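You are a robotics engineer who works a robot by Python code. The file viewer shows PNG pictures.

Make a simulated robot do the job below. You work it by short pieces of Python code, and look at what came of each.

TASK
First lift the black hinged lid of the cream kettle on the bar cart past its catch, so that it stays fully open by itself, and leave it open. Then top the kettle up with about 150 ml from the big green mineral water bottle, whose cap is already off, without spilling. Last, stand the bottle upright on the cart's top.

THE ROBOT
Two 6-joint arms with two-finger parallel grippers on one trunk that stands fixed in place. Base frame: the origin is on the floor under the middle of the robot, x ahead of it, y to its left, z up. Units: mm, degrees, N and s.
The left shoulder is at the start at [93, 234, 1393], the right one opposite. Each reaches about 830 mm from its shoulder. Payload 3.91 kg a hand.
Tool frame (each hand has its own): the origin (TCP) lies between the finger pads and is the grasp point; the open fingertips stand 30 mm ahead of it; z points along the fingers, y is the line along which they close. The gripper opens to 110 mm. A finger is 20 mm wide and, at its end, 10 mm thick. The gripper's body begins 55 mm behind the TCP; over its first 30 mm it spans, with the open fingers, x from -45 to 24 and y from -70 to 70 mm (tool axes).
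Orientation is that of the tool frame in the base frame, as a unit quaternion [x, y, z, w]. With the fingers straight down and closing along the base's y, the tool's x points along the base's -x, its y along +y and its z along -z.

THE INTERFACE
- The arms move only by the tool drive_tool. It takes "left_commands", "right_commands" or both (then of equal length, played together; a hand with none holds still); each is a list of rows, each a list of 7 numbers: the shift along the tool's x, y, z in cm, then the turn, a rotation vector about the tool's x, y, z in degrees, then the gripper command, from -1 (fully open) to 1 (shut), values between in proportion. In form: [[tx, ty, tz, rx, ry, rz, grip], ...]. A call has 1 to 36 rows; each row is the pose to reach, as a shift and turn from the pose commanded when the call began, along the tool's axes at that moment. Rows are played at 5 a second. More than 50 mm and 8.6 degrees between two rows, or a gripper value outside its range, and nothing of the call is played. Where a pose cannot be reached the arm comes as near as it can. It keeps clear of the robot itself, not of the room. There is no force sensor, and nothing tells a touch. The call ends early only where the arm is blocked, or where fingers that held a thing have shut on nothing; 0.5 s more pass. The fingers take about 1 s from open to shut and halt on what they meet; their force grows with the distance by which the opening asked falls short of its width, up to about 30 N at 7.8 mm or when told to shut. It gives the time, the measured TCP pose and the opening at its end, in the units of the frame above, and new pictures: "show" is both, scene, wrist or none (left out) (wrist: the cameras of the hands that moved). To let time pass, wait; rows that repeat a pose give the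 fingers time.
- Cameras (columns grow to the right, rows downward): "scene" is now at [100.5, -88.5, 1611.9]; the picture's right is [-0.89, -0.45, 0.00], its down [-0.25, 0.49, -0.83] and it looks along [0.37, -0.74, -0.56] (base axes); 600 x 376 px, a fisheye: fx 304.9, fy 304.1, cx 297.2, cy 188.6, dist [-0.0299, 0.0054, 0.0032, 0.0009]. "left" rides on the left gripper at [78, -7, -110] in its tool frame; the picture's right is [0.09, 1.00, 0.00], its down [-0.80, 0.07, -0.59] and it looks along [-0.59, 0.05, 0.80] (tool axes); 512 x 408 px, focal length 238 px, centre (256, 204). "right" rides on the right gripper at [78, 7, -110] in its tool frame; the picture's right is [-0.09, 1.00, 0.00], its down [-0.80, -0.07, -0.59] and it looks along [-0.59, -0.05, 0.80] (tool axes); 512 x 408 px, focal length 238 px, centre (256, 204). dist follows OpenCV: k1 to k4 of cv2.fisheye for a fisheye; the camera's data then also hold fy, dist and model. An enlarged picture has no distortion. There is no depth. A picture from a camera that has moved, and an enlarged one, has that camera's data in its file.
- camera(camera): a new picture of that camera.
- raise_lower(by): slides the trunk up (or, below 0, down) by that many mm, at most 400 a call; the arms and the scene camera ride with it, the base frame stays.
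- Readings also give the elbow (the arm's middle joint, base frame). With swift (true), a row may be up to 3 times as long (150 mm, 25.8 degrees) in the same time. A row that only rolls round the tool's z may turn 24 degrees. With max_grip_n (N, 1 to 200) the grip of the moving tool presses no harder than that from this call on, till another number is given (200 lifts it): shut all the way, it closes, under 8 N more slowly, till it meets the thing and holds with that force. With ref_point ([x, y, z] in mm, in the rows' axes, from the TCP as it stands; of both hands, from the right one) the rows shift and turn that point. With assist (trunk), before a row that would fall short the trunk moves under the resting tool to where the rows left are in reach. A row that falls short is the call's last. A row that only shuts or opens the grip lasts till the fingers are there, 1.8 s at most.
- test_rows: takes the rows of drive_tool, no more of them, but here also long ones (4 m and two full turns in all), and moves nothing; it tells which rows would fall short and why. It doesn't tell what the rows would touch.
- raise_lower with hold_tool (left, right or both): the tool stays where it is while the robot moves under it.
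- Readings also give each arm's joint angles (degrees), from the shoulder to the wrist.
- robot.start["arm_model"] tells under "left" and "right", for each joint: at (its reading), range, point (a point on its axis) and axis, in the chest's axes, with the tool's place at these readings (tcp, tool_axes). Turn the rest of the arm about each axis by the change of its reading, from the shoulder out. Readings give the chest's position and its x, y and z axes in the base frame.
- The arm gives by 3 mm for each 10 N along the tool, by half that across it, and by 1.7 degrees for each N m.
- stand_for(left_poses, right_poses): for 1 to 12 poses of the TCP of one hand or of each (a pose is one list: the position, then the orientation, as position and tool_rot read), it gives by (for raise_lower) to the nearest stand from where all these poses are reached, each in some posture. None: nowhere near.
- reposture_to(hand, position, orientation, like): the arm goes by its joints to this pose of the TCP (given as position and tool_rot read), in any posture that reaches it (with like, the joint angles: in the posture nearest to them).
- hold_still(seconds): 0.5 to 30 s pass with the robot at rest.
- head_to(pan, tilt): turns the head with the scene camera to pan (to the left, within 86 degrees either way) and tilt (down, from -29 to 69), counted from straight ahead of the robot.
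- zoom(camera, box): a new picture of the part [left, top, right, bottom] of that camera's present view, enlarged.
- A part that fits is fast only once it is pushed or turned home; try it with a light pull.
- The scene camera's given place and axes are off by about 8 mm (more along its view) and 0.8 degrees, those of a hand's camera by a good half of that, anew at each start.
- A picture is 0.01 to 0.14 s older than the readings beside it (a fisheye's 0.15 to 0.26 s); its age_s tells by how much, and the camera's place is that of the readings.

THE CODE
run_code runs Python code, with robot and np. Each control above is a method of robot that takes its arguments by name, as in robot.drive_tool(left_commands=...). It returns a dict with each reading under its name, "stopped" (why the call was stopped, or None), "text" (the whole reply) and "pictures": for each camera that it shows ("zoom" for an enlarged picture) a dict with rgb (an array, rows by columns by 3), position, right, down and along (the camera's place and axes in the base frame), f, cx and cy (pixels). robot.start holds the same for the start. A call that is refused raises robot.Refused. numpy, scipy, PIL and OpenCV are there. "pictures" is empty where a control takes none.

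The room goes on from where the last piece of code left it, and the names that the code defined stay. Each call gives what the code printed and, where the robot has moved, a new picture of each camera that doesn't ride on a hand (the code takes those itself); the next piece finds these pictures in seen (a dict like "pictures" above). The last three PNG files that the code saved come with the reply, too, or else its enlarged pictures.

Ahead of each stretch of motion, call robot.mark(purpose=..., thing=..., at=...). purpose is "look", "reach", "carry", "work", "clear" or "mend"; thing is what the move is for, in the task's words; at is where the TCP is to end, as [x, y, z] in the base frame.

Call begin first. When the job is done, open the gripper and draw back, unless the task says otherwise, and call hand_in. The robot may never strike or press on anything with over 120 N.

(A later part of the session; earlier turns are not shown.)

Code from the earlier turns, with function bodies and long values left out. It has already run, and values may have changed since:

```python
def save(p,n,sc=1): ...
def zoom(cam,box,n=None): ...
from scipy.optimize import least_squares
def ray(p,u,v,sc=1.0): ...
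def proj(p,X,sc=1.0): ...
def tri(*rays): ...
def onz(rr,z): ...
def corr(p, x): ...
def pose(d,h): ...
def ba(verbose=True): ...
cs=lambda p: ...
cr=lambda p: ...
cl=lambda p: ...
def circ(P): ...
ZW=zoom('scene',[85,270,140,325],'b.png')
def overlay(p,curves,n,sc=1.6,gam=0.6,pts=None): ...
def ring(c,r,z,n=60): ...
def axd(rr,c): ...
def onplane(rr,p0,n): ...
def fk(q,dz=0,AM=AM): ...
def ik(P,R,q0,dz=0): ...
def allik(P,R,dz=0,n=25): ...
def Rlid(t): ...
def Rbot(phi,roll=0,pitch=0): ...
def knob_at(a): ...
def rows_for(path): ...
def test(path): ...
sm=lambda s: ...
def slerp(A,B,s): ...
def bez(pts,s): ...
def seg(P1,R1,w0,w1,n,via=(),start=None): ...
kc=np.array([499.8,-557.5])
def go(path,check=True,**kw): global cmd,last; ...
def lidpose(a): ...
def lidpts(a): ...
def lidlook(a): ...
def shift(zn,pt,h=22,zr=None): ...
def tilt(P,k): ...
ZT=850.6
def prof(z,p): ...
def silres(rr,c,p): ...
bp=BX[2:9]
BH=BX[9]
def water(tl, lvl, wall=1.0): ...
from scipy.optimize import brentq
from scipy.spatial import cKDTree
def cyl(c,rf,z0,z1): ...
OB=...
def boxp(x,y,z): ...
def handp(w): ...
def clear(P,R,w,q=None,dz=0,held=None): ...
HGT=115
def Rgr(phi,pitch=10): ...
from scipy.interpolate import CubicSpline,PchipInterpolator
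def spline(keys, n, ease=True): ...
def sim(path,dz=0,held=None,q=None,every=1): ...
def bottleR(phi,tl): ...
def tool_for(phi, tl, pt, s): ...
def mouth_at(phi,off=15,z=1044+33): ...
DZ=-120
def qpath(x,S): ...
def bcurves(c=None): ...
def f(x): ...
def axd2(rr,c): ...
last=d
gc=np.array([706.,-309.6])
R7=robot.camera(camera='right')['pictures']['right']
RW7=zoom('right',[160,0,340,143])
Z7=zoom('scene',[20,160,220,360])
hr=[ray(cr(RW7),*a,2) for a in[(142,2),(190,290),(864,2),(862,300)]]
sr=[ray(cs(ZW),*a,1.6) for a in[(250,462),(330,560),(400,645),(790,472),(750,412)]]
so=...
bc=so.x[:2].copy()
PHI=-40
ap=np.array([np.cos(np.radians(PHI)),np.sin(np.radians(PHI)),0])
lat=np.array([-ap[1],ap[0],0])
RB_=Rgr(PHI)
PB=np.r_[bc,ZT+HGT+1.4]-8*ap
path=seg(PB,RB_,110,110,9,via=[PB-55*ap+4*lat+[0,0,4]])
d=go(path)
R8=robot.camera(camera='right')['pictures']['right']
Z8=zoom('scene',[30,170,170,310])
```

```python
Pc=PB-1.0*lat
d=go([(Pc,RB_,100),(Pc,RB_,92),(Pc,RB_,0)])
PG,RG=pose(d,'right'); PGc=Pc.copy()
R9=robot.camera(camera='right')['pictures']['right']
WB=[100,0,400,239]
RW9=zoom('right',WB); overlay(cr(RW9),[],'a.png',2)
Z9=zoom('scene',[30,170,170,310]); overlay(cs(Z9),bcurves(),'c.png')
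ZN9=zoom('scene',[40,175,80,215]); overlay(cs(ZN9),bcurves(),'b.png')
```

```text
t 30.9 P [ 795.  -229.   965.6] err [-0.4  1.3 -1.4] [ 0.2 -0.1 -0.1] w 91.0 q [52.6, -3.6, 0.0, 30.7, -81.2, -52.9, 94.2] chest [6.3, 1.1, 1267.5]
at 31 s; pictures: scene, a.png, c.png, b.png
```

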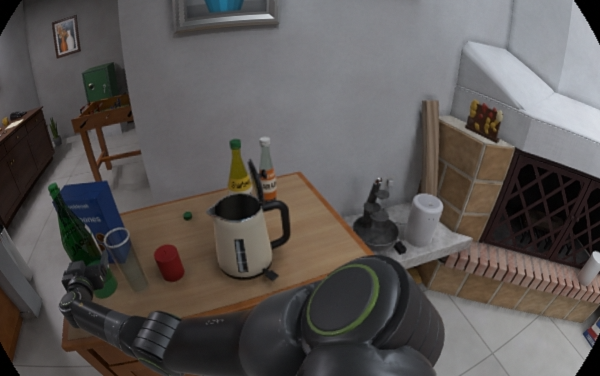

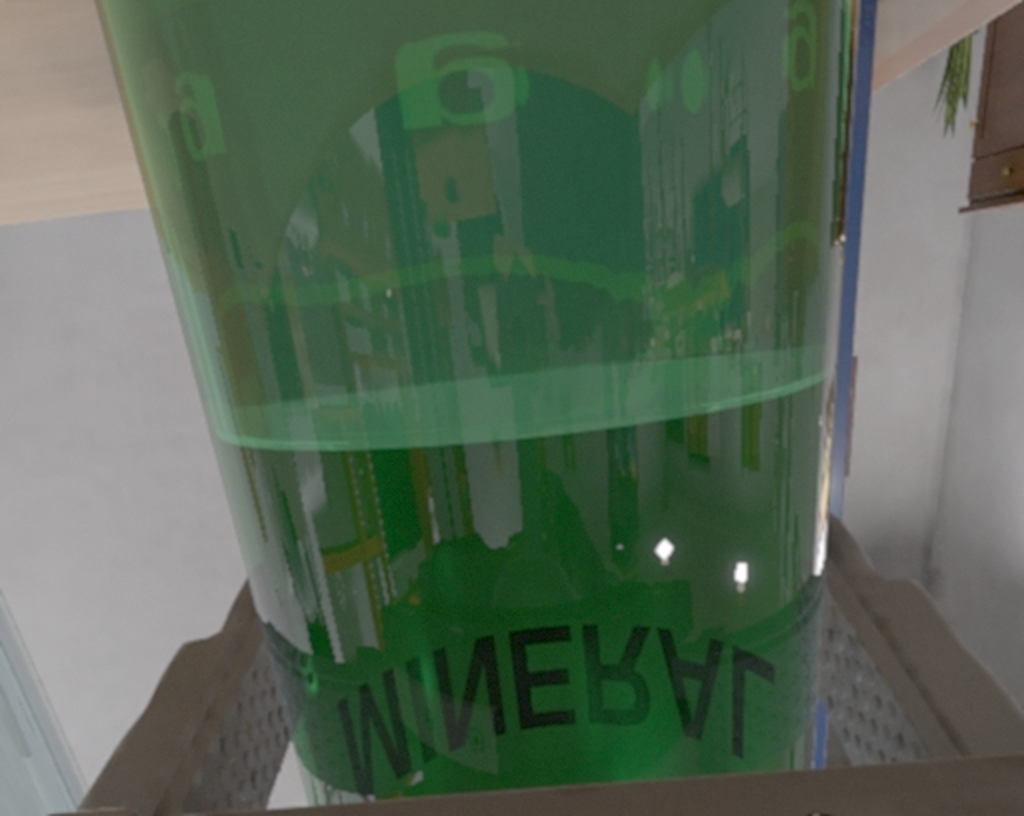

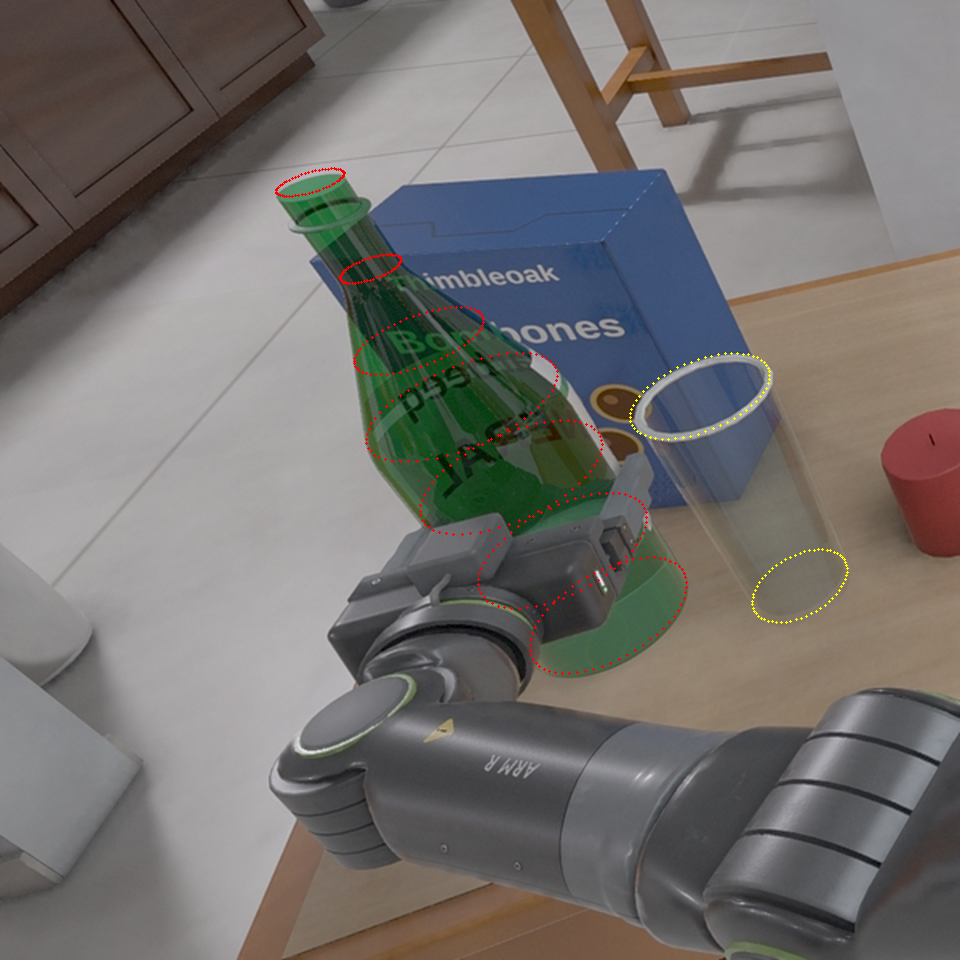

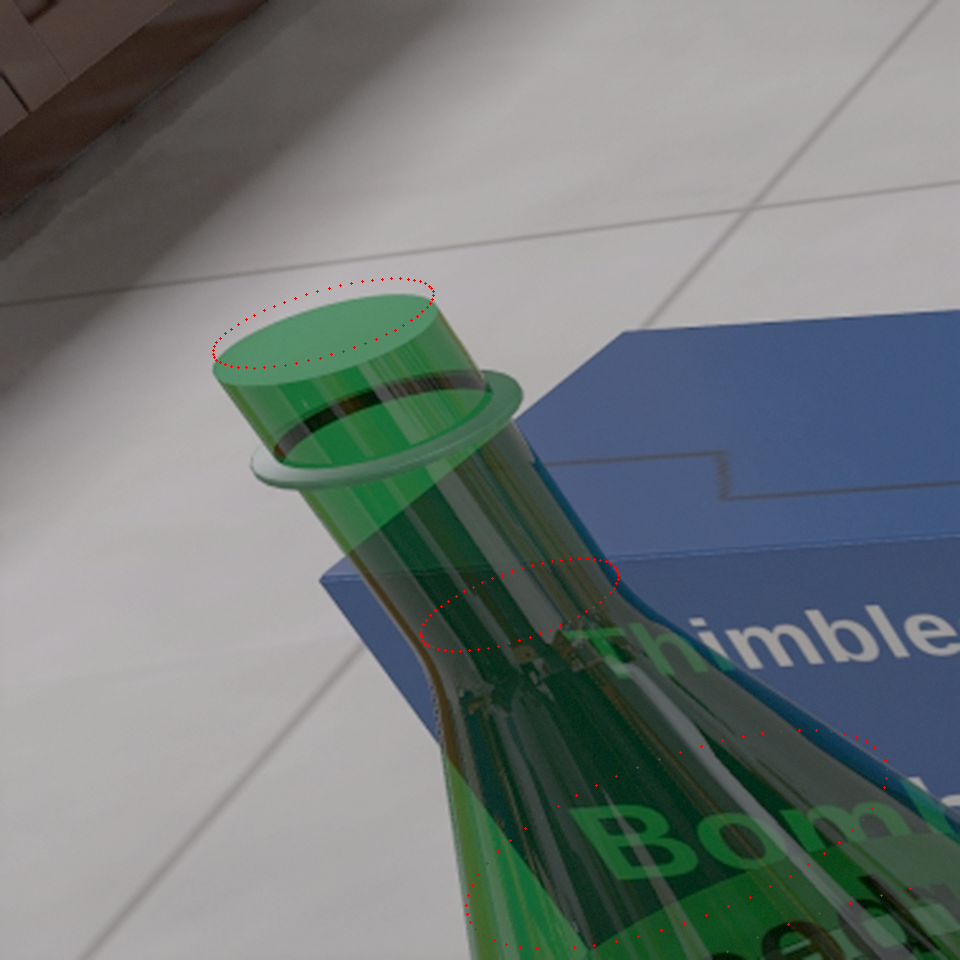

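```python
hr=[ray(cr(RW9),*a,2) for a in[(94,2),(150,210),(213,430),(845,20),(833,300)]]
so=least_squares(lambda x:[abs(axd2(r_,x[:2])[0])-45.7 for r_ in hr],[*bc]); print(so.x,so.fun,(so.x-PG[:2])@ap[:2],(so.x-PG[:2])@lat[:2])
dep=(so.x-PG[:2])@ap[:2]
B0=np.r_[PG[:2]+dep*ap[:2],ZT]; bp=bp.copy(); bp[0]=45.7; bp[3]=12.8
Bt=RG.inv().apply(B0-PG); At=RG.inv().apply([0,0,1.])
def tool_for(phi,tl,pt,s):
    Rb=bottleR(phi,tl); return pt+Rb.apply(PG-B0-[0,0,s]),Rb*RG
held=RG.inv().apply(cyl(B0[:2],lambda z:prof(z-ZT,bp),ZT,ZT+BH)[::3]-PG)
PP=-15
def gpt(phi,tl,m): return m+bottleR(phi,tl).apply([0,0,HGT-BH])
def bspline(keys,n,e=0.6):
    K=np.array(keys,float); f=PchipInterpolator(K[:,0],K[:,1:]); out=[]
    for i in range(1,n+1):
        u=(1-e)*i/n+e*sm(i/n); v=f(K[0,0]+(K[-1,0]-K[0,0])*u); out.append((*tool_for(v[3],v[4],v[:3],HGT),0))
    return out
G0=B0+[0,0,HGT]; G1=gpt(PP,82,mouth_at(PP,18,1100)); print(G0,G1,gpt(PP,94,mouth_at(PP,15,1075)))
keys=[(0,*G0,PHI,0),(1,G0[0]-8,G0[1]+8,G0[2]+40,PHI+3,0),(2.2,735,-190,1060,-27,4),(3.4,640,-200,1095,-18,25),(4.8,570,-270,1095,PP,58),(6.5,*G1,PP,82)]
path=bspline(keys,36); sim(path,DZ,held); test(path)
```

```text
[ 802.8 -234.7] [ 0.4  0.2 -0.5 -0.3  0.3] 9.628462208469065 0.7026633448090703
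[ 802.4 -235.2  965.6] [ 565.9 -310.7 1066.6] [ 565.6 -311.9 1091.7]
1 [ 794.9 -228.9  968.7] [ 55.1  -3.4  25.8 -82.1 -52.8  97. ] 0.0 {'glass': 20, 'box': 49, 'low': 3}
2 [ 794.7 -228.7  972.4] [ 54.3  -3.5  28.  -81.2 -52.8  95.1] 0.0 {'glass': 20, 'box': 49, 'low': 6}
3 [ 794.1 -228.2  976.8] [ 53.5  -3.5  30.6 -80.1 -52.8  92.9] 0.0 {'glass': 20, 'box': 50, 'low': 11}
4 [ 793.2 -227.3  981.9] [ 52.5  -3.6  33.5 -79.  -52.7  90.3] 0.0 {'glass': 20, 'box': 51, 'low': 16}
5 [ 792.  -226.1  987.6] [ 51.5  -3.7  36.7 -77.6 -52.6  87.5] 0.0 {'glass': 21, 'box': 53, 'low': 22}
6 [ 790.3 -224.6  994. ] [ 50.4  -3.9  40.  -76.2 -52.5  84.5] 0.0 {'glass': 23, 'box': 55, 'low': 28}
7 [ 788.2 -222.7 1001. ] [ 49.2  -4.1  43.5 -74.6 -52.3  81.3] 0.0 {'glass': 23, 'box': 58, 'low': 35}
8 [ 785.5 -220.3 1008.6] [ 48.1  -4.3  47.2 -73.  -52.2  77.9] 0.0 {'glass': 26, 'box': 61, 'low': 43}
9 [ 779.9 -215.2 1017.3] [ 46.4  -4.9  52.1 -70.9 -51.9  73.7] 0.0 {'glass': 30, 'box': 69, 'low': 51}
10 [ 771.3 -207.5 1026.9] [ 44.2  -5.9  58.  -68.6 -51.6  68.9] 0.0 {'glass': 38, 'low': 60}
11 [ 760.  -198.9 1036.9] [ 41.7  -7.1  64.4 -66.  -51.2  63.7] 0.0 {'glass': 39, 'low': 70}
12 [ 746.8 -191.  1046.9] [ 39.1  -8.4  70.8 -63.  -50.7  58.4] 0.0 {'glass': 41, 'low': 79}
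13 [ 732.8 -186.2 1056.2] [ 36.5  -9.5  77.  -59.6 -50.2  53.3] 0.0 {'glass': 42, 'low': 88}
14 [ 718.3 -185.9 1064.5] [ 34.  -10.2  83.1 -55.5 -49.9  48.5] 0.0 {'glass': 40, 'low': 95}
15 [ 700.4 -187.1 1073.4] [ 31.  -10.8  89.8 -50.4 -49.8  44.3] 0.0 {'glass': 39, 'low': 102}
16 [ 680.3 -189.1 1082.2] [ 27.9 -11.3  96.7 -44.6 -50.1  40.9] 0.0 {'glass': 42, 'low': 109}
17 [ 659.8 -191.8 1089.5] [ 24.9 -11.6 103.1 -38.8 -50.6  39. ] 0.0 {'glass': 47, 'low': 115}
18 [ 641.  -194.9 1094.1] [ 22.2 -11.8 108.4 -33.8 -51.2  38.6] 0.0 {'glass': 54, 'low': 120}
19 [ 625.5 -198.7 1095. ] [ 19.7 -11.6 112.3 -30.  -51.3  39.8] 0.0 {'glass': 60, 'low': 121}
20 [ 610.1 -207.2 1095. ] [ 17.2 -10.3 116.1 -25.6 -51.6  42.5] 0.0 {'glass': 63, 'low': 123}
21 [ 595.  -219.7 1095. ] [ 14.6  -7.7 119.7 -20.9 -52.1  46.8] 0.0 {'glass': 64, 'low': 126}
22 [ 581.3 -234.1 1095. ] [ 12.4  -4.1 122.7 -16.5 -52.5  52.7] 0.0 {'glass': 66, 'low': 130}
23 [ 570.4 -248.2 1095. ] [ 10.4  -0.1 124.9 -12.9 -52.3  59.5] 0.0 {'glass': 68, 'low': 135}
24 [ 563.2 -260.2 1095. ] [  8.9   3.6 126.1 -10.4 -51.7  66.3] 0.0 {'glass': 69, 'low': 141}
25 [ 560.5 -268.7 1095. ] [  8.1   6.3 126.4  -9.  -50.8  72. ] 0.0 {'glass': 69, 'low': 146}
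26 [ 559.6 -275.3 1094.2] [  7.6   8.3 126.2  -8.1 -49.7  77. ] 0.0 {'glass': 67, 'low': 150}
27 [ 558.9 -281.4 1092.5] [  6.9  10.  125.9  -7.5 -48.3  81.7] 0.0 {'glass': 66, 'low': 153}
28 [ 558.3 -286.9 1090. ] [  6.2  11.5 125.5  -7.  -46.8  85.9] 0.0 {'glass': 64, 'low': 155}
29 [ 557.8 -291.7 1087. ] [  5.5  12.7 125.   -6.8 -45.2  89.7] 0.0 {'glass': 62, 'low': 157}
30 [ 557.4 -295.9 1083.8] [  4.9  13.7 124.5  -6.7 -43.7  93. ] 0.0 {'glass': 61, 'low': 158}
31 [ 557.1 -299.4 1080.5] [  4.3  14.4 123.9  -6.7 -42.2  95.9] 0.0 {'glass': 59, 'kettle': 68, 'low': 158}
32 [ 556.9 -302.2 1077.2] [  3.8  14.9 123.3  -6.8 -40.9  98.3] 0.0 {'glass': 58, 'kettle': 62, 'low': 155}
33 [ 556.8 -304.4 1074.1] [  3.4  15.3 122.8  -6.9 -39.7 100.3] 0.0 {'glass': 57, 'kettle': 54, 'low': 152}
34 [ 556.7 -306.1 1071.2] [  3.   15.5 122.3  -7.1 -38.6 101.9] 0.0 {'glass': 56, 'kettle': 47, 'low': 149}
35 [ 556.6 -307.4 1068.7] [  2.7  15.7 121.9  -7.2 -37.8 103.2] 0.0 {'glass': 55, 'kettle': 41, 'low': 146}
36 [ 556.6 -308.2 1066.6] [  2.5  15.7 121.6  -7.4 -37.1 104.1] 0.0 {'glass': 55, 'kettle': 37, 'low': 144}
right hand would fall short: row 18, 19, 20, 21 (row 18: the arm would meet the robot's body; short by 19.0 mm and 5.0 degrees; another posture of the arm reaches the last pose; with assist the robot looks for a place from which the rows are in reach)
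at 31 s; pictures: scene
```

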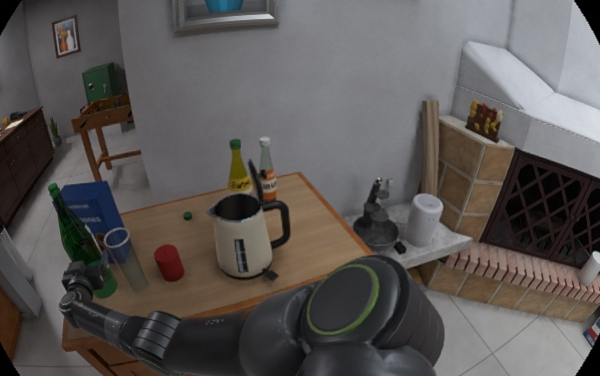

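```python
PP=-13; G1=gpt(PP,83,mouth_at(PP,18,1100))
keys=[(0,*G0,PHI,0),(1,G0[0]-6,G0[1]+6,G0[2]+45,PHI+3,0),(2.2,745,-200,1080,-22,5),(3.4,655,-215,1118,-13,27),(4.8,578,-275,1108,PP,60),(6.5,*G1,PP,83)]
path=bspline(keys,36); sim(path,DZ,held,every=2); test(path)
```

```text
1 [ 794.9 -228.9  968.8] [ 55.1  -3.4  25.8 -82.1 -52.8  97. ] 0.0 {'glass': 20, 'box': 49, 'low': 3}
3 [ 794.3 -228.4  977.6] [ 53.6  -3.5  30.5 -80.1 -52.9  92.8] 0.0 {'glass': 20, 'box': 49, 'low': 12}
5 [ 792.7 -226.9  989.7] [ 51.7  -3.6  36.7 -77.4 -52.7  87.3] 0.0 {'glass': 21, 'box': 52, 'low': 24}
7 [ 789.8 -224.3 1005.1] [ 49.6  -3.8  43.8 -74.  -52.4  80.7] 0.0 {'glass': 23, 'box': 55, 'low': 39}
9 [ 783.1 -218.7 1025.2] [ 46.6  -4.3  53.1 -69.1 -51.5  71.9] 0.0 {'glass': 27, 'box': 64, 'low': 59}
11 [ 765.8 -206.3 1050.8] [ 41.8  -5.3  67.  -60.2 -49.5  58.8] 0.0 {'glass': 37, 'low': 83}
13 [ 741.8 -196.8 1075.5] [ 37.2  -6.1  80.2 -48.9 -48.7  46. ] 0.0 {'glass': 37, 'low': 106}
15 [ 712.4 -198.7 1095. ] [ 32.8  -5.8  92.1 -37.4 -50.2  37.8] 0.0 {'glass': 34, 'low': 123}
17 [ 674.2 -205.6 1112.2] [ 28.   -4.4 104.4 -25.2 -53.6  35.7] 0.0 {'glass': 40, 'low': 138}
19 [ 640.2 -214.8 1117.9] [ 23.5  -3.1 113.  -18.4 -55.9  40.6] 0.0 {'glass': 51, 'low': 145}
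21 [ 609.1 -233.6 1116. ] [ 18.5   0.3 119.6 -12.9 -56.3  50.6] 0.0 {'glass': 57, 'low': 148}
23 [ 582.7 -257.1 1112.1] [ 13.6   6.  124.4  -7.8 -54.9  63.8] 0.0 {'glass': 63, 'low': 155}
25 [ 567.9 -273.8 1107.6] [ 10.2  10.6 126.2  -5.  -52.2  75.4] 0.0 {'glass': 67, 'low': 161}
27 [ 560.3 -284.3 1101.8] [  7.7  13.5 126.5  -3.8 -49.   84.1] 0.0 {'glass': 69, 'low': 165}
29 [ 554.5 -292.8 1094.4] [  5.5  15.4 126.2  -3.4 -45.5  91.4] 0.0 {'glass': 69, 'low': 167}
31 [ 550.8 -299.1 1086.6] [  3.7  16.6 125.5  -3.4 -42.3  96.9] 0.0 {'glass': 69, 'kettle': 67, 'low': 164}
33 [ 548.8 -303.1 1079.3] [  2.4  17.1 124.6  -3.7 -39.7 100.8] 0.0 {'glass': 68, 'kettle': 55, 'low': 157}
35 [ 548.1 -305.3 1073.2] [  1.6  17.2 123.8  -4.  -37.7 103.2] 0.0 {'glass': 66, 'kettle': 42, 'low': 151}
36 [ 548.  -305.9 1070.8] [  1.3  17.2 123.4  -4.1 -36.9 103.9] 0.0 {'glass': 66, 'kettle': 38, 'low': 149}
every row is in reach
at 31 s; pictures: scene
```

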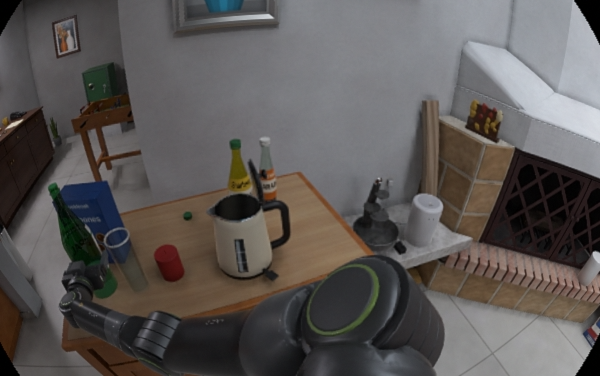

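```python
robot.mark(purpose='carry',thing='big green mineral water bottle',at=path[-1][0].tolist())
keys_in=keys
d=go(path)
def bframe(d=None):
    P,R=pose(d or last,'right'); return P+R.apply(Bt),R.apply(At)
def bring(B,A,s,r,n=48):
    u=np.cross(A,[0,0,1.]) if abs(A[2])<.99 else np.cross(A,[1,0,0.]); u/=np.linalg.norm(u); v=np.cross(u,A); t=np.linspace(0,2*np.pi,n,endpoint=False)
    return B+s*A+r*(np.outer(np.cos(t),u)+np.outer(np.sin(t),v))
def waterline(B,A,zl):
    u=np.cross(A,[0,0,1.]); u/=np.linalg.norm(u); v=np.cross(u,A); out=[]
    for s in np.arange(1,BH,4.):
        r=prof(s,bp)-1; c=B+s*A; h=(zl-c[2])/v[2]
        if abs(h)<r: w=np.sqrt(r*r-h*h); out+=[c+h*v+w*u,c+h*v-w*u]
    return np.array(out)
V0=np.pi*44.7**2*(70.6-1)/1000
def wl_for(V,B,A):
    tl=np.degrees(np.arccos(A[2])); return (B+BH*A)[2]+brentq(lambda l:water(tl,l)[0]-V,-400,100)
def curves(V=None):
    B,A=bframe(); c=[(np.concatenate([bring(B,A,s,prof(s,bp)) for s in(0,200,300,BH)]),'red'),(ring(kc,58,1043),'lime')]
    if V: c.append((waterline(B,A,wl_for(V,B,A)),'yellow'))
    return c
B,A=bframe(); print(V0,B+BH*A,np.degrees(np.arccos(A[2])))
RA=robot.camera(camera='right')['pictures']['right']; overlay(cr(RA),curves(V0),'a.png',2)
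ZA=zoom('scene',[85,125,285,325]); overlay(cs(ZA),curves(V0),'b.png')
RWA=zoom('right',WB); overlay(cr(RWA),[],'c.png',2)
```

```text
t 39.2 P [ 548.  -304.1 1069.6] err [-0.   1.8 -1.2] [-0.2  0.1  0.1] w 90.9 q [0.7, 17.0, 0.0, 124.4, -4.0, -37.1, 103.4] chest [4.6, 0.2, 1267.8]
436.8920666187016 [ 504.4 -538.2 1099.5] 82.82324548261637
at 39 s; pictures: scene, a.png, b.png, c.png
```

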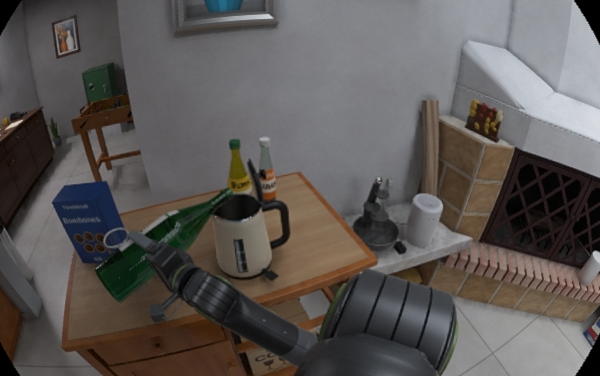

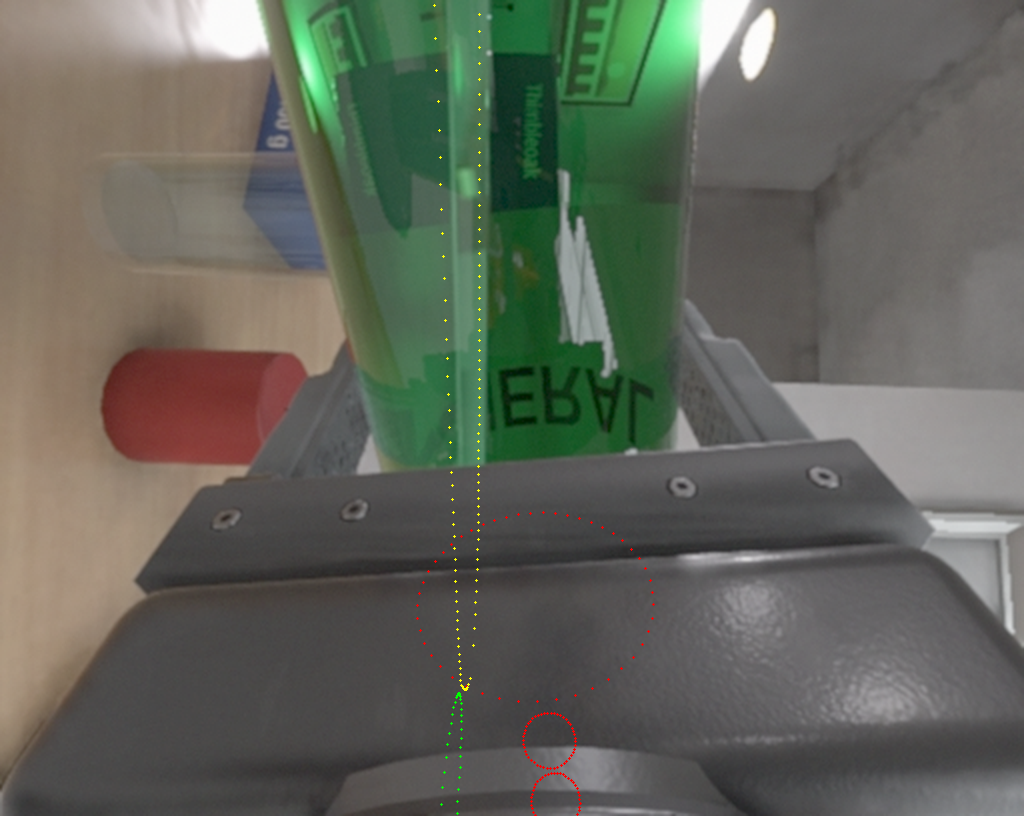

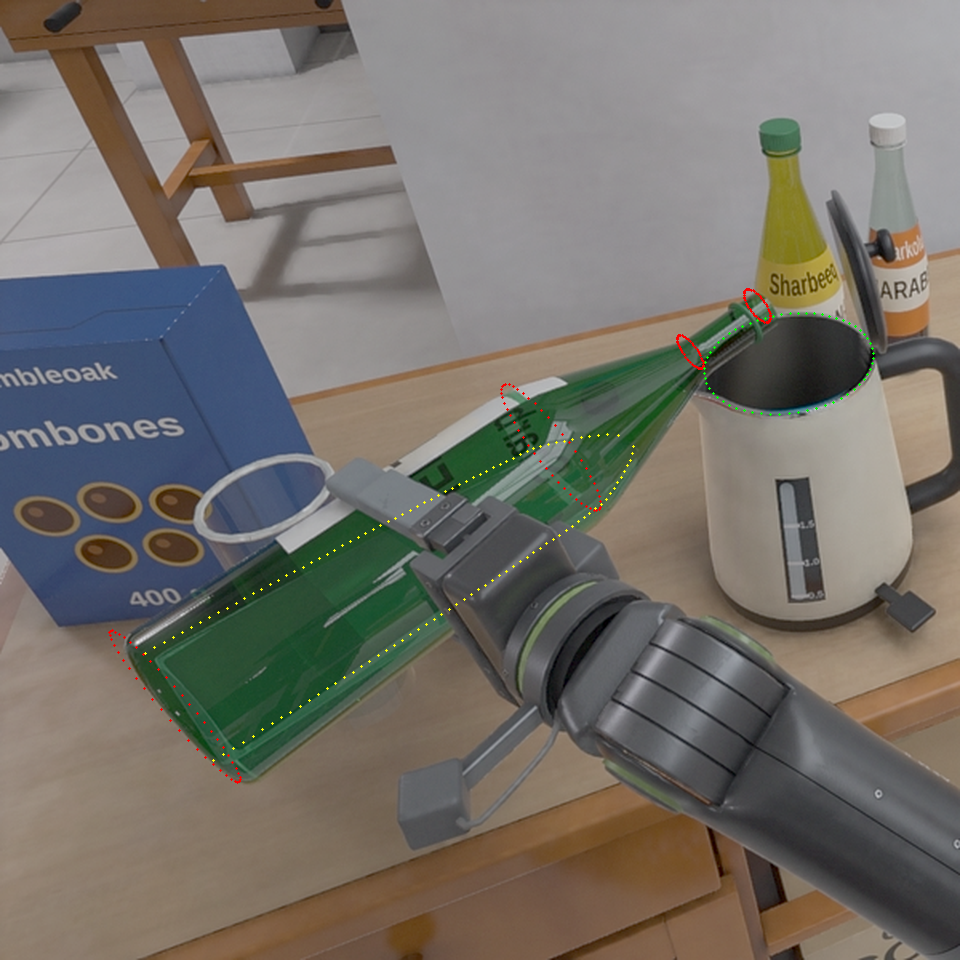

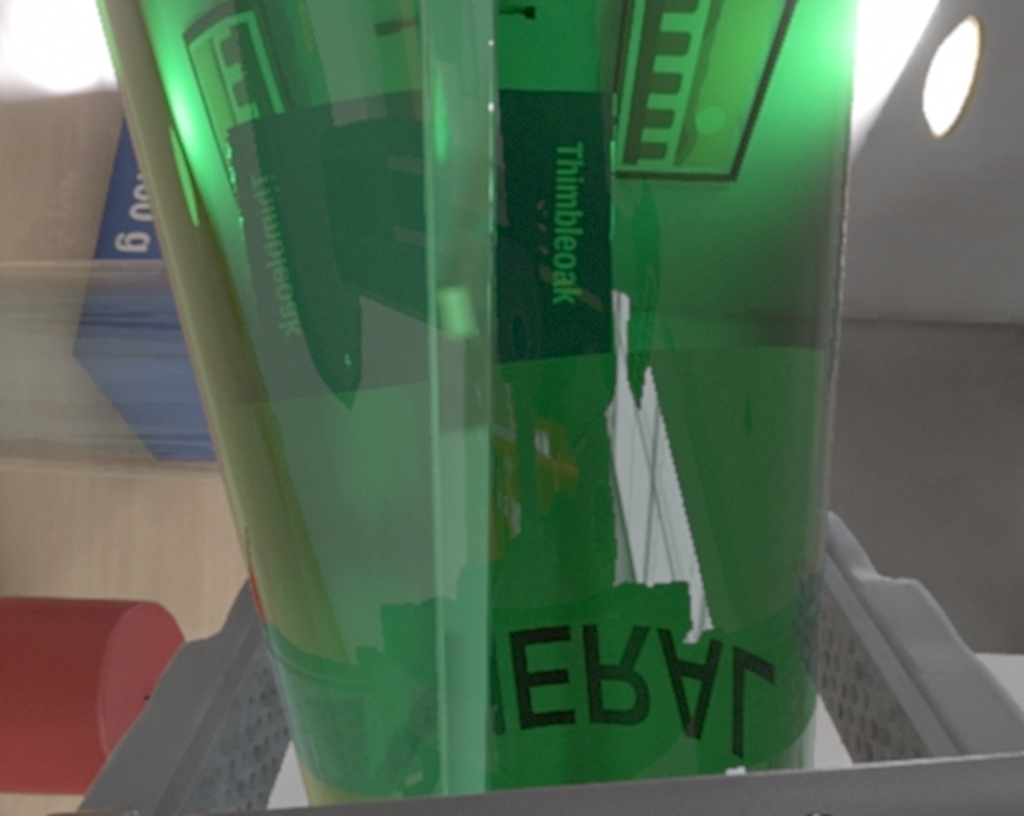

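```python
cc=robot.camera(camera='right'); print(cc['text'])
RWA2=zoom('right',WB); overlay(cr(RWA2),[],'c.png',2)
NB=[190,20,290,140]
RNA=zoom('right',NB); overlay(cr(RNA),[],'a.png',2)
ZNA=zoom('scene',[175,170,255,250]); overlay(cs(ZNA),curves(V0),'b.png')
for p in (RWA,RWA2):
  for row in (30,130,230,330):
    g=p['rgb'][row-4:row+5].astype(float).mean((0,2)); gr_=np.convolve(g,[1,1,0,-1,-1],'same')
    print(row,205+np.argmax(gr_[205:226]),235+np.argmin(gr_[235:256]))
```

```text
taken
30 210 247
130 213 246
230 216 244
330 218 243
30 211 247
130 213 246
230 216 244
330 218 243
at 39 s; pictures: c.png, a.png, b.png
```

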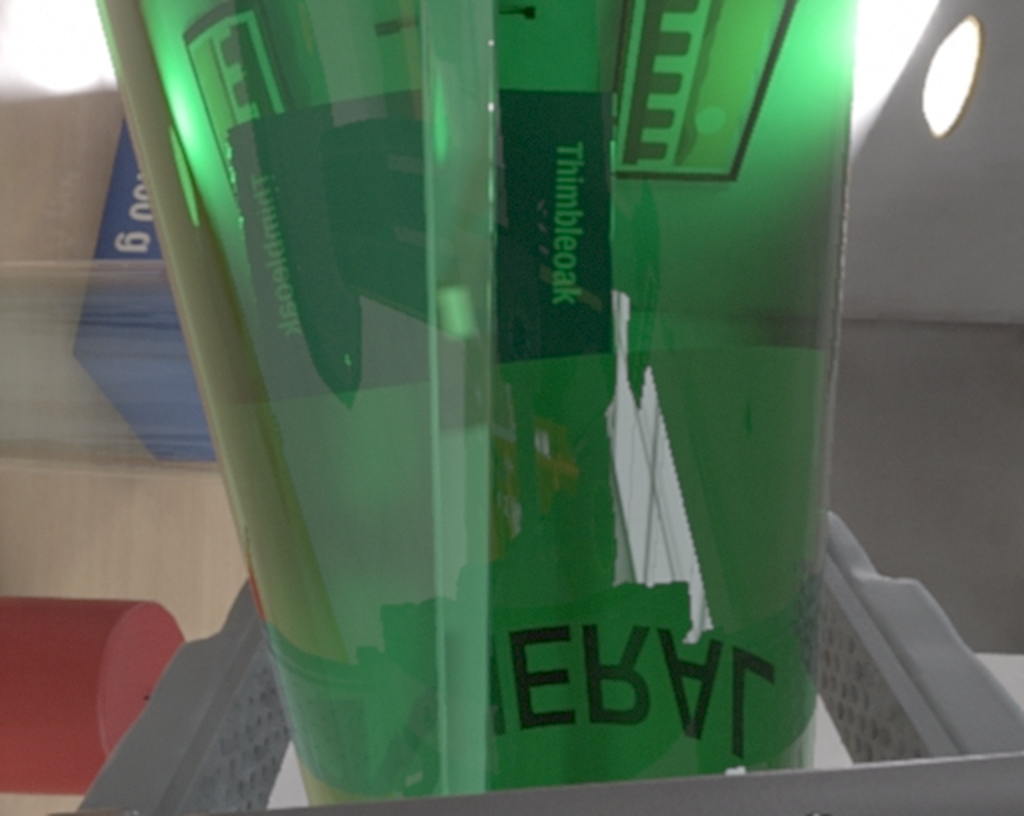

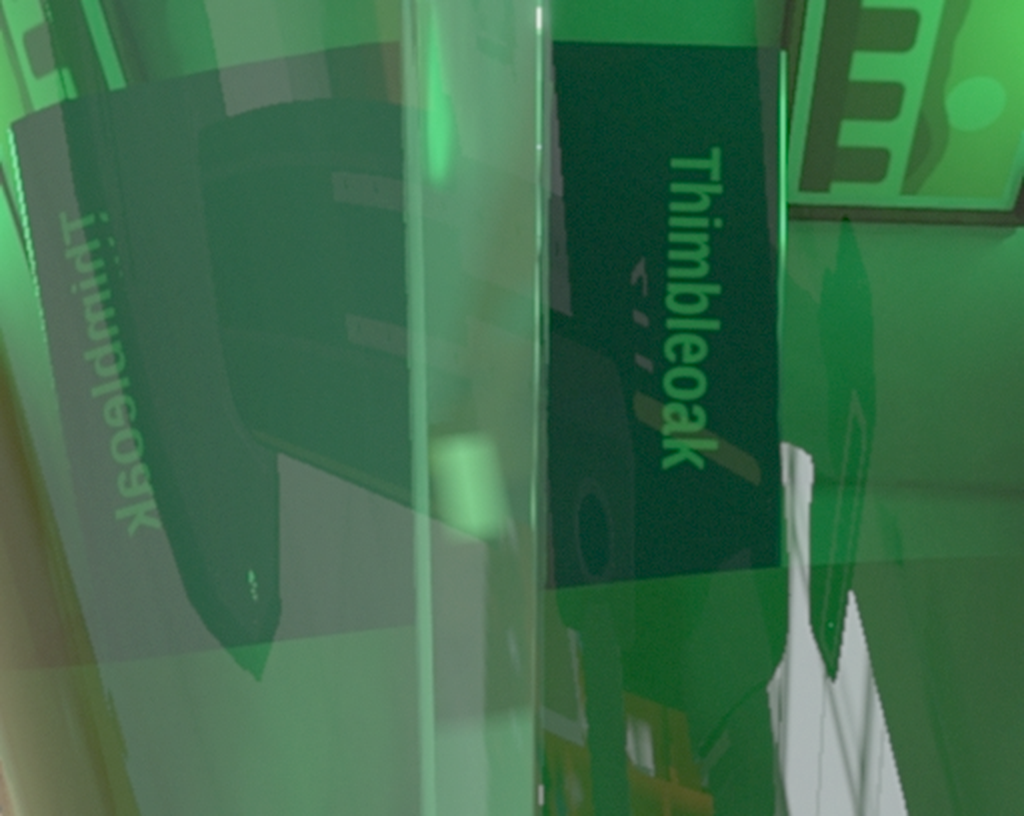

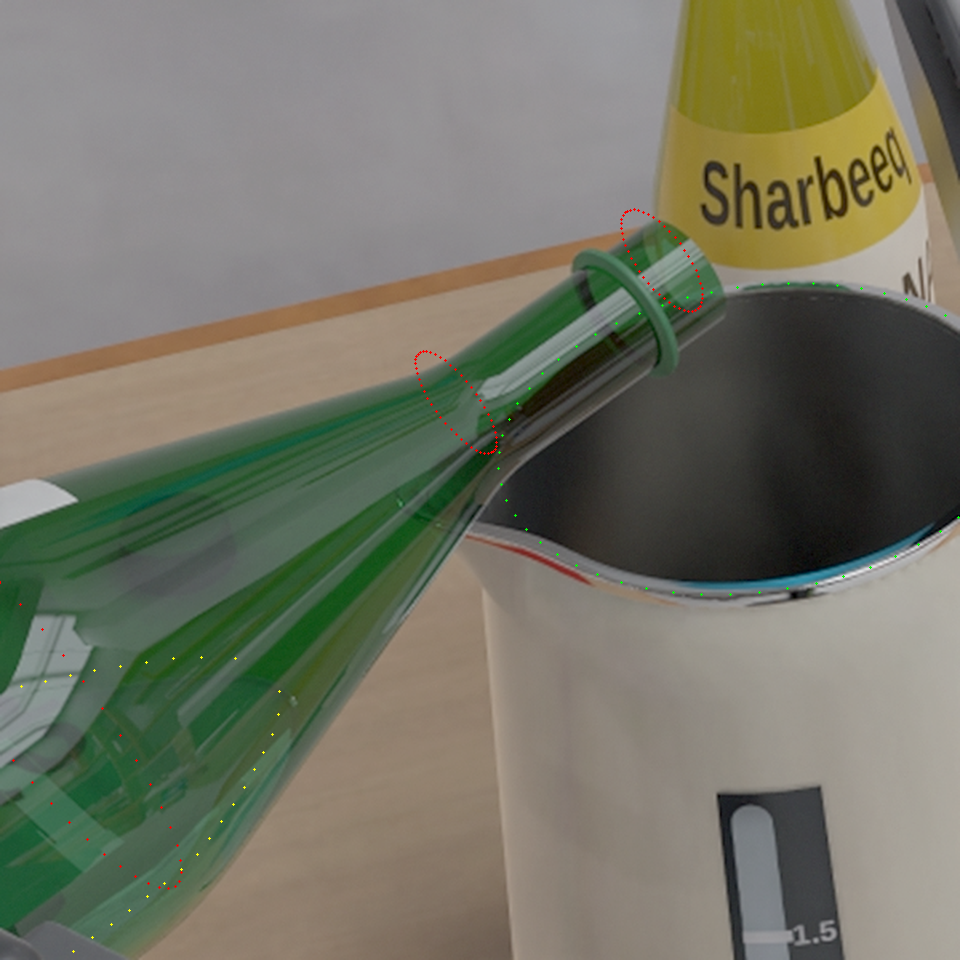

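```python
Pn,Rn=pose(last,'right')
def linedist(rr,B,A): o,dd=rr; n=np.cross(dd,A); return abs((o-B)@n)/np.linalg.norm(n)
hr=[ray(cr(RWA2),*a,2) for a in[(98,2),(155,230),(215,455),(250,590),(306,795),(857,2),(851,130),(840,315),(812,760)]]
hw=[1,1,1,1,1,1,1,1,0.3]
def mk(x): 
    A=At+np.array([0,x[2],x[3]])/100; A/=np.linalg.norm(A); return Bt+HGT*At+np.array([0,x[0],x[1]])-HGT*A,A
def f(x):
    b,a=mk(x); return [w*(linedist(r_,Pn+Rn.apply(b),Rn.apply(a))-45.7) for w,r_ in zip(hw,hr)]+[x[3]*1.0]
so=least_squares(f,np.zeros(4)); print(np.round(so.x,2).tolist(),so.fun)
Bh,Ah=mk(so.x)
def hitcyl(rr,B,A,r,far=False):
    o,dd=rr; m=(o-B)-((o-B)@A)*A; e=dd-(dd@A)*A; a=e@e;b=m@e;c=m@m-r*r; t=(-b+(1 if far else -1)*np.sqrt(max(b*b-a*c,0)))/a; return o+t*dd
def vol_from(p,uv,d=None,far=False,sc=1):
    P,R=pose(d or last,'right'); B=P+R.apply(Bh);A=R.apply(Ah); W=hitcyl(ray(cr(p),*uv,sc),B,A,44.7,far); tl=np.degrees(np.arccos(A[2]))
    return round((W-B)@A),round(W[2],1),round(water(tl,W[2]-(B+BH*A)[2])[0]),round(tl,2)
for a in [(404,2),(412,400),(421,810)]: print('near',vol_from(RNA,a,sc=2))
for a in [(553,50),(548,400),(543,810)]: print('far',vol_from(RNA,a,far=True,sc=2))
print('far',vol_from(RWA2,(486,760),far=True,sc=2),'near',vol_from(RWA2,(439,780),sc=2))
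# upright level at the grasp, by the same method
for a in[(350,451),(520,440),(700,412)]:
    B=PG+RG.apply(Bh);A=RG.apply(Ah); W=hitcyl(ray(cr(RW9),*a,2),B,A,44.7); print((W-B)@A,W[2]-ZT)
```

```text
[2.49, -2.05, 0.41, -0.02] [-0.2  0.1  0.1  0.1 -0.1 -0.1  0.1  0.1 -0.  -0. ]
near (37, np.float64(1058.3), 431, np.float64(82.59))
near (53, np.float64(1058.2), 429, np.float64(82.59))
near (72, np.float64(1058.1), 427, np.float64(82.59))
far (23, np.float64(1060.1), 467, np.float64(82.59))
far (51, np.float64(1060.0), 464, np.float64(82.59))
far (89, np.float64(1059.9), 462, np.float64(82.59))
far (157, np.float64(1058.8), 441, np.float64(82.59)) near (111, np.float64(1057.8), 422, np.float64(82.59))
71.6264409432422 72.06452347803452
71.68260232638545 72.04256238733262
71.3638067483016 71.64464172373255
at 39 s; pictures: none, as the robot has not moved
```

```python
def pourpose(tl):
    s=np.clip((tl-83)/7.5,0,1); return (*tool_for(PP,tl,mouth_at(PP,18-4*s,1100-23*s)+[3*s,0,0],BH),0)
robot.mark(purpose='work',thing='water from the green bottle into the kettle',at=pourpose(93)[0].tolist())
path=[pourpose(83+9.4*sm(i/12)) for i in range(1,13)]
print([clear(P,R,91,held=held) for P,R,_ in (path[-1],pourpose(95))])
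log=[]
def snap():
    z=robot.zoom(camera='right',box=WB); p=z['pictures']['zoom']; log.append((last,p)); return p
d=go(path); p=snap()
ZP=zoom('scene',[175,170,265,260])
overlay(cr(p),[],'a.png',2); overlay(cs(ZP),[],'b.png')
```

```text
[{'kettle': 20, 'low': 163}, {'kettle': 21, 'low': 172}]
t 42.0 P [ 550.  -306.  1086.3] err [-0.5  2.2 -0.7] [ 0.  -0.2  0.2] w 90.9 q [1.8, 18.4, 0.0, 125.0, -4.6, -37.1, 114.8] chest [4.6, 0.0, 1267.8]
at 42 s; pictures: scene, a.png, b.png
```

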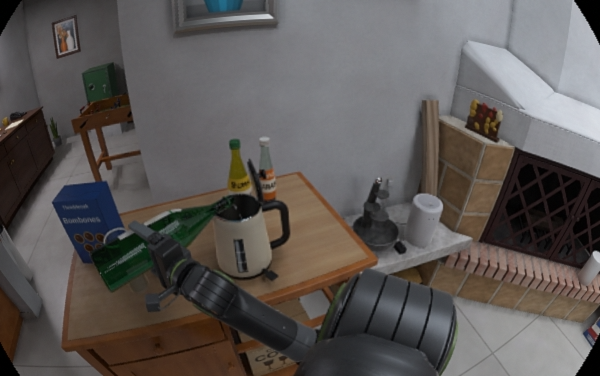

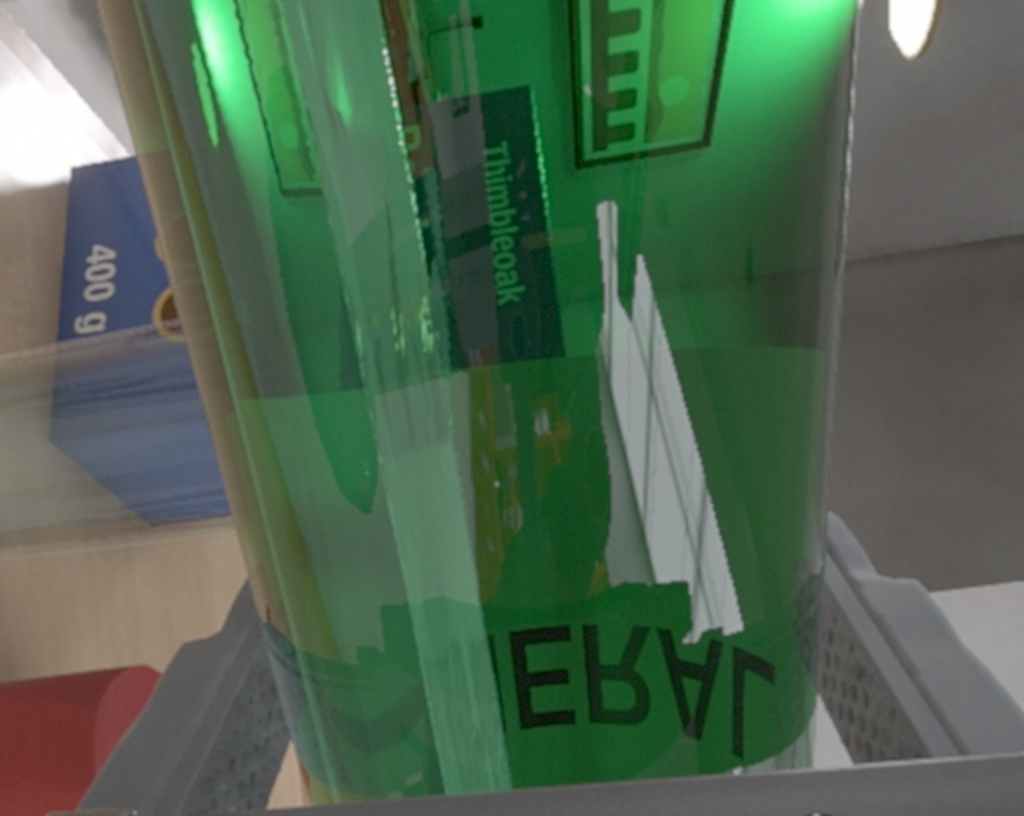

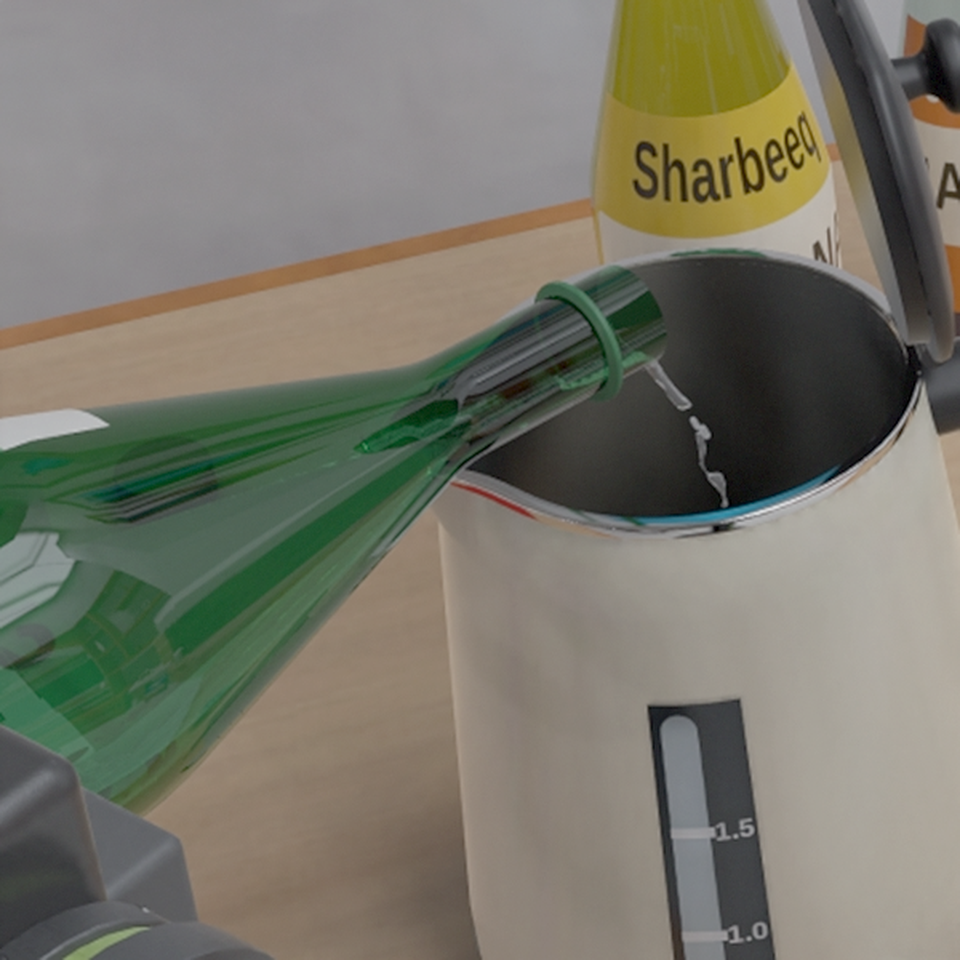

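```python
from scipy.ndimage import map_coordinates,gaussian_filter
def autovol(p,d):
    P,R=pose(d,'right'); B=P+R.apply(Bh);A=R.apply(Ah); tl=np.degrees(np.arccos(A[2])); pc=cr(p)
    u=np.cross(A,[0,0,1.]); u/=np.linalg.norm(u); v=np.cross(u,A)
    if u@(pc['position']-B)<0: u=-u
    g=gaussian_filter(np.sqrt(p['rgb'][...,[0,2]].astype(float).mean(2)),0.6); res=[]
    zl=(B+90*A)[2]+np.arange(-36,2,0.05)
    for sg,ss in((1,np.linspace(66,108,30)),(-1,np.linspace(72,160,30))):
        c=B+ss[:,None]*A; h=(zl[:,None]-c[None,:,2])/v[2]; w=np.sqrt(np.clip(44.7**2-h*h,0,None))
        W=c[None]+h[...,None]*v+sg*w[...,None]*u; uv=proj(pc,W.reshape(-1,3))
        sc=sg*(map_coordinates(g,[uv[:,1],uv[:,0]+1],order=1)-map_coordinates(g,[uv[:,1],uv[:,0]-1],order=1)).reshape(len(zl),-1)
        sc=np.median(sc,1); i=np.argmax(sc); lv=zl[i]-(B+BH*A)[2]; res.append((round(water(tl,lv)[0]),round(float(lv+11.8),1),round(float(sc[i]),2)))
    return round(float(tl),2),res
print(last['clock'],autovol(log[0][1],log[0][0]),vol_from(log[0][1],(402,580),sc=2))
d=robot.hold_still(seconds=1.0); last=d; p=snap(); print(d['clock'],autovol(p,d))
```

```text
42.0 (92.23, [(439, 6.3, 0.93), (397, 4.5, 1.76)]) (85, np.float64(1074.1), 442, np.float64(92.23))
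45.5 (92.26, [(417, 5.4, 1.2), (401, 4.7, 1.67)])
at 46 s; pictures: scene, 108_zoom.png
```

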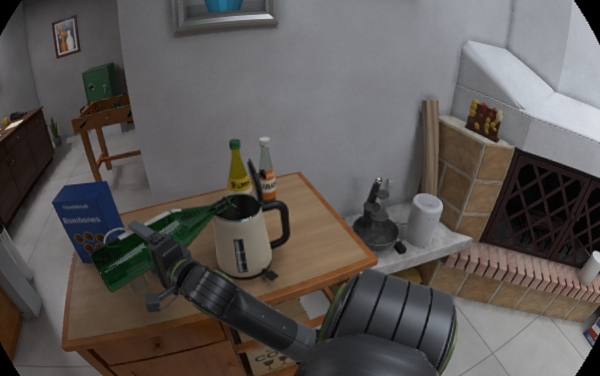

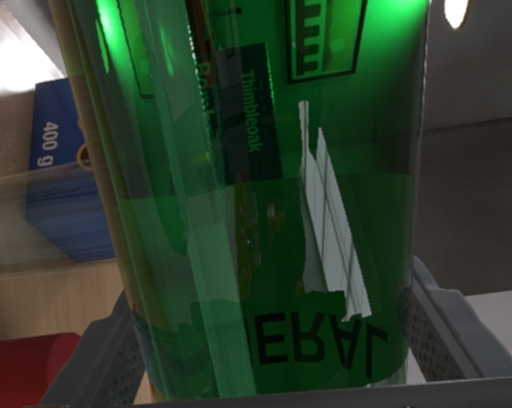

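```python
d=go([pourpose(92.4+2.1*sm(i/4)) for i in range(1,5)],check=False); tstart=d['clock']; hist=[]
while True:
    p=snap(); tl,res=autovol(p,last); v=(res[0][0]+res[1][0])/2; hist.append((last['clock'],v)); print(last['clock'],tl,res,v)
    bad=abs(res[0][0]-res[1][0])>70
    if v<=284 or last['clock']-tstart>16 or (bad and len(hist)>3): break
    last=robot.hold_still(seconds=0.5)
pend=p
path=[pourpose(t) for t in (93.3,91.5,89.5,87.5,85.7,84.3,83.4,83)]
d=go(path,check=False)
overlay(cr(pend),[],'a.png',2)
p=snap(); print(autovol(p,last)); overlay(cr(p),[],'b.png',2)
ZP=zoom('scene',[175,160,305,290]); overlay(cs(ZP),[],'c.png')
```

```text
t 48.9 P [ 550.3 -306.9 1094.8] err [-0.1  1.8 -1. ] [ 0.1 -0.2  0.2] w 90.9 q [2.5, 19.2, 0.0, 126.0, -4.6, -38.5, 117.6] chest [4.5, -0.1, 1267.8]
48.9 94.46 [(397, 12.6, 0.82), (381, 11.9, 0.66)] 389.0
49.6 94.46 [(385, 12.1, 0.99), (386, 12.1, 0.64)] 385.5
50.3 94.46 [(358, 10.9, 1.15), (366, 11.2, 0.65)] 362.0
51.0 94.35 [(364, 10.7, 0.93), (347, 10.0, 0.74)] 355.5
51.7 94.57 [(352, 11.0, 1.04), (343, 10.6, 0.67)] 347.5
52.4 94.39 [(340, 9.8, 0.89), (326, 9.2, 0.75)] 333.0
53.1 94.39 [(334, 9.5, 0.97), (316, 8.7, 0.7)] 325.0
53.8 94.39 [(328, 9.3, 0.87), (318, 8.8, 0.7)] 323.0
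54.5 94.39 [(324, 9.1, 0.93), (311, 8.5, 0.85)] 317.5
55.2 94.39 [(317, 8.7, 0.94), (304, 8.1, 0.59)] 310.5
55.9 94.39 [(310, 8.4, 1.01), (287, 7.3, 0.76)] 298.5
56.6 94.39 [(304, 8.1, 1.03), (295, 7.7, 0.61)] 299.5
57.3 94.39 [(301, 8.0, 0.91), (286, 7.3, 0.73)] 293.5
58.2 94.39 [(300, 7.9, 0.92), (284, 7.2, 0.72)] 292.0
58.9 94.39 [(297, 7.8, 0.97), (280, 7.0, 0.87)] 288.5
59.6 94.39 [(295, 7.7, 1.02), (271, 6.5, 0.71)] 283.0
t 61.5 P [ 545.7 -304.9 1070.9] err [-2.3  1.   0.1] [0.1 0.1 0.1] w 90.9 q [0.6, 17.2, 0.0, 124.5, -4.1, -37.2, 104.0] chest [4.3, 0.1, 1267.8]
(82.81, [(277, -40.7, 0.75), (340, -37.0, 0.74)])
at 62 s; pictures: scene, a.png, b.png, c.png
```

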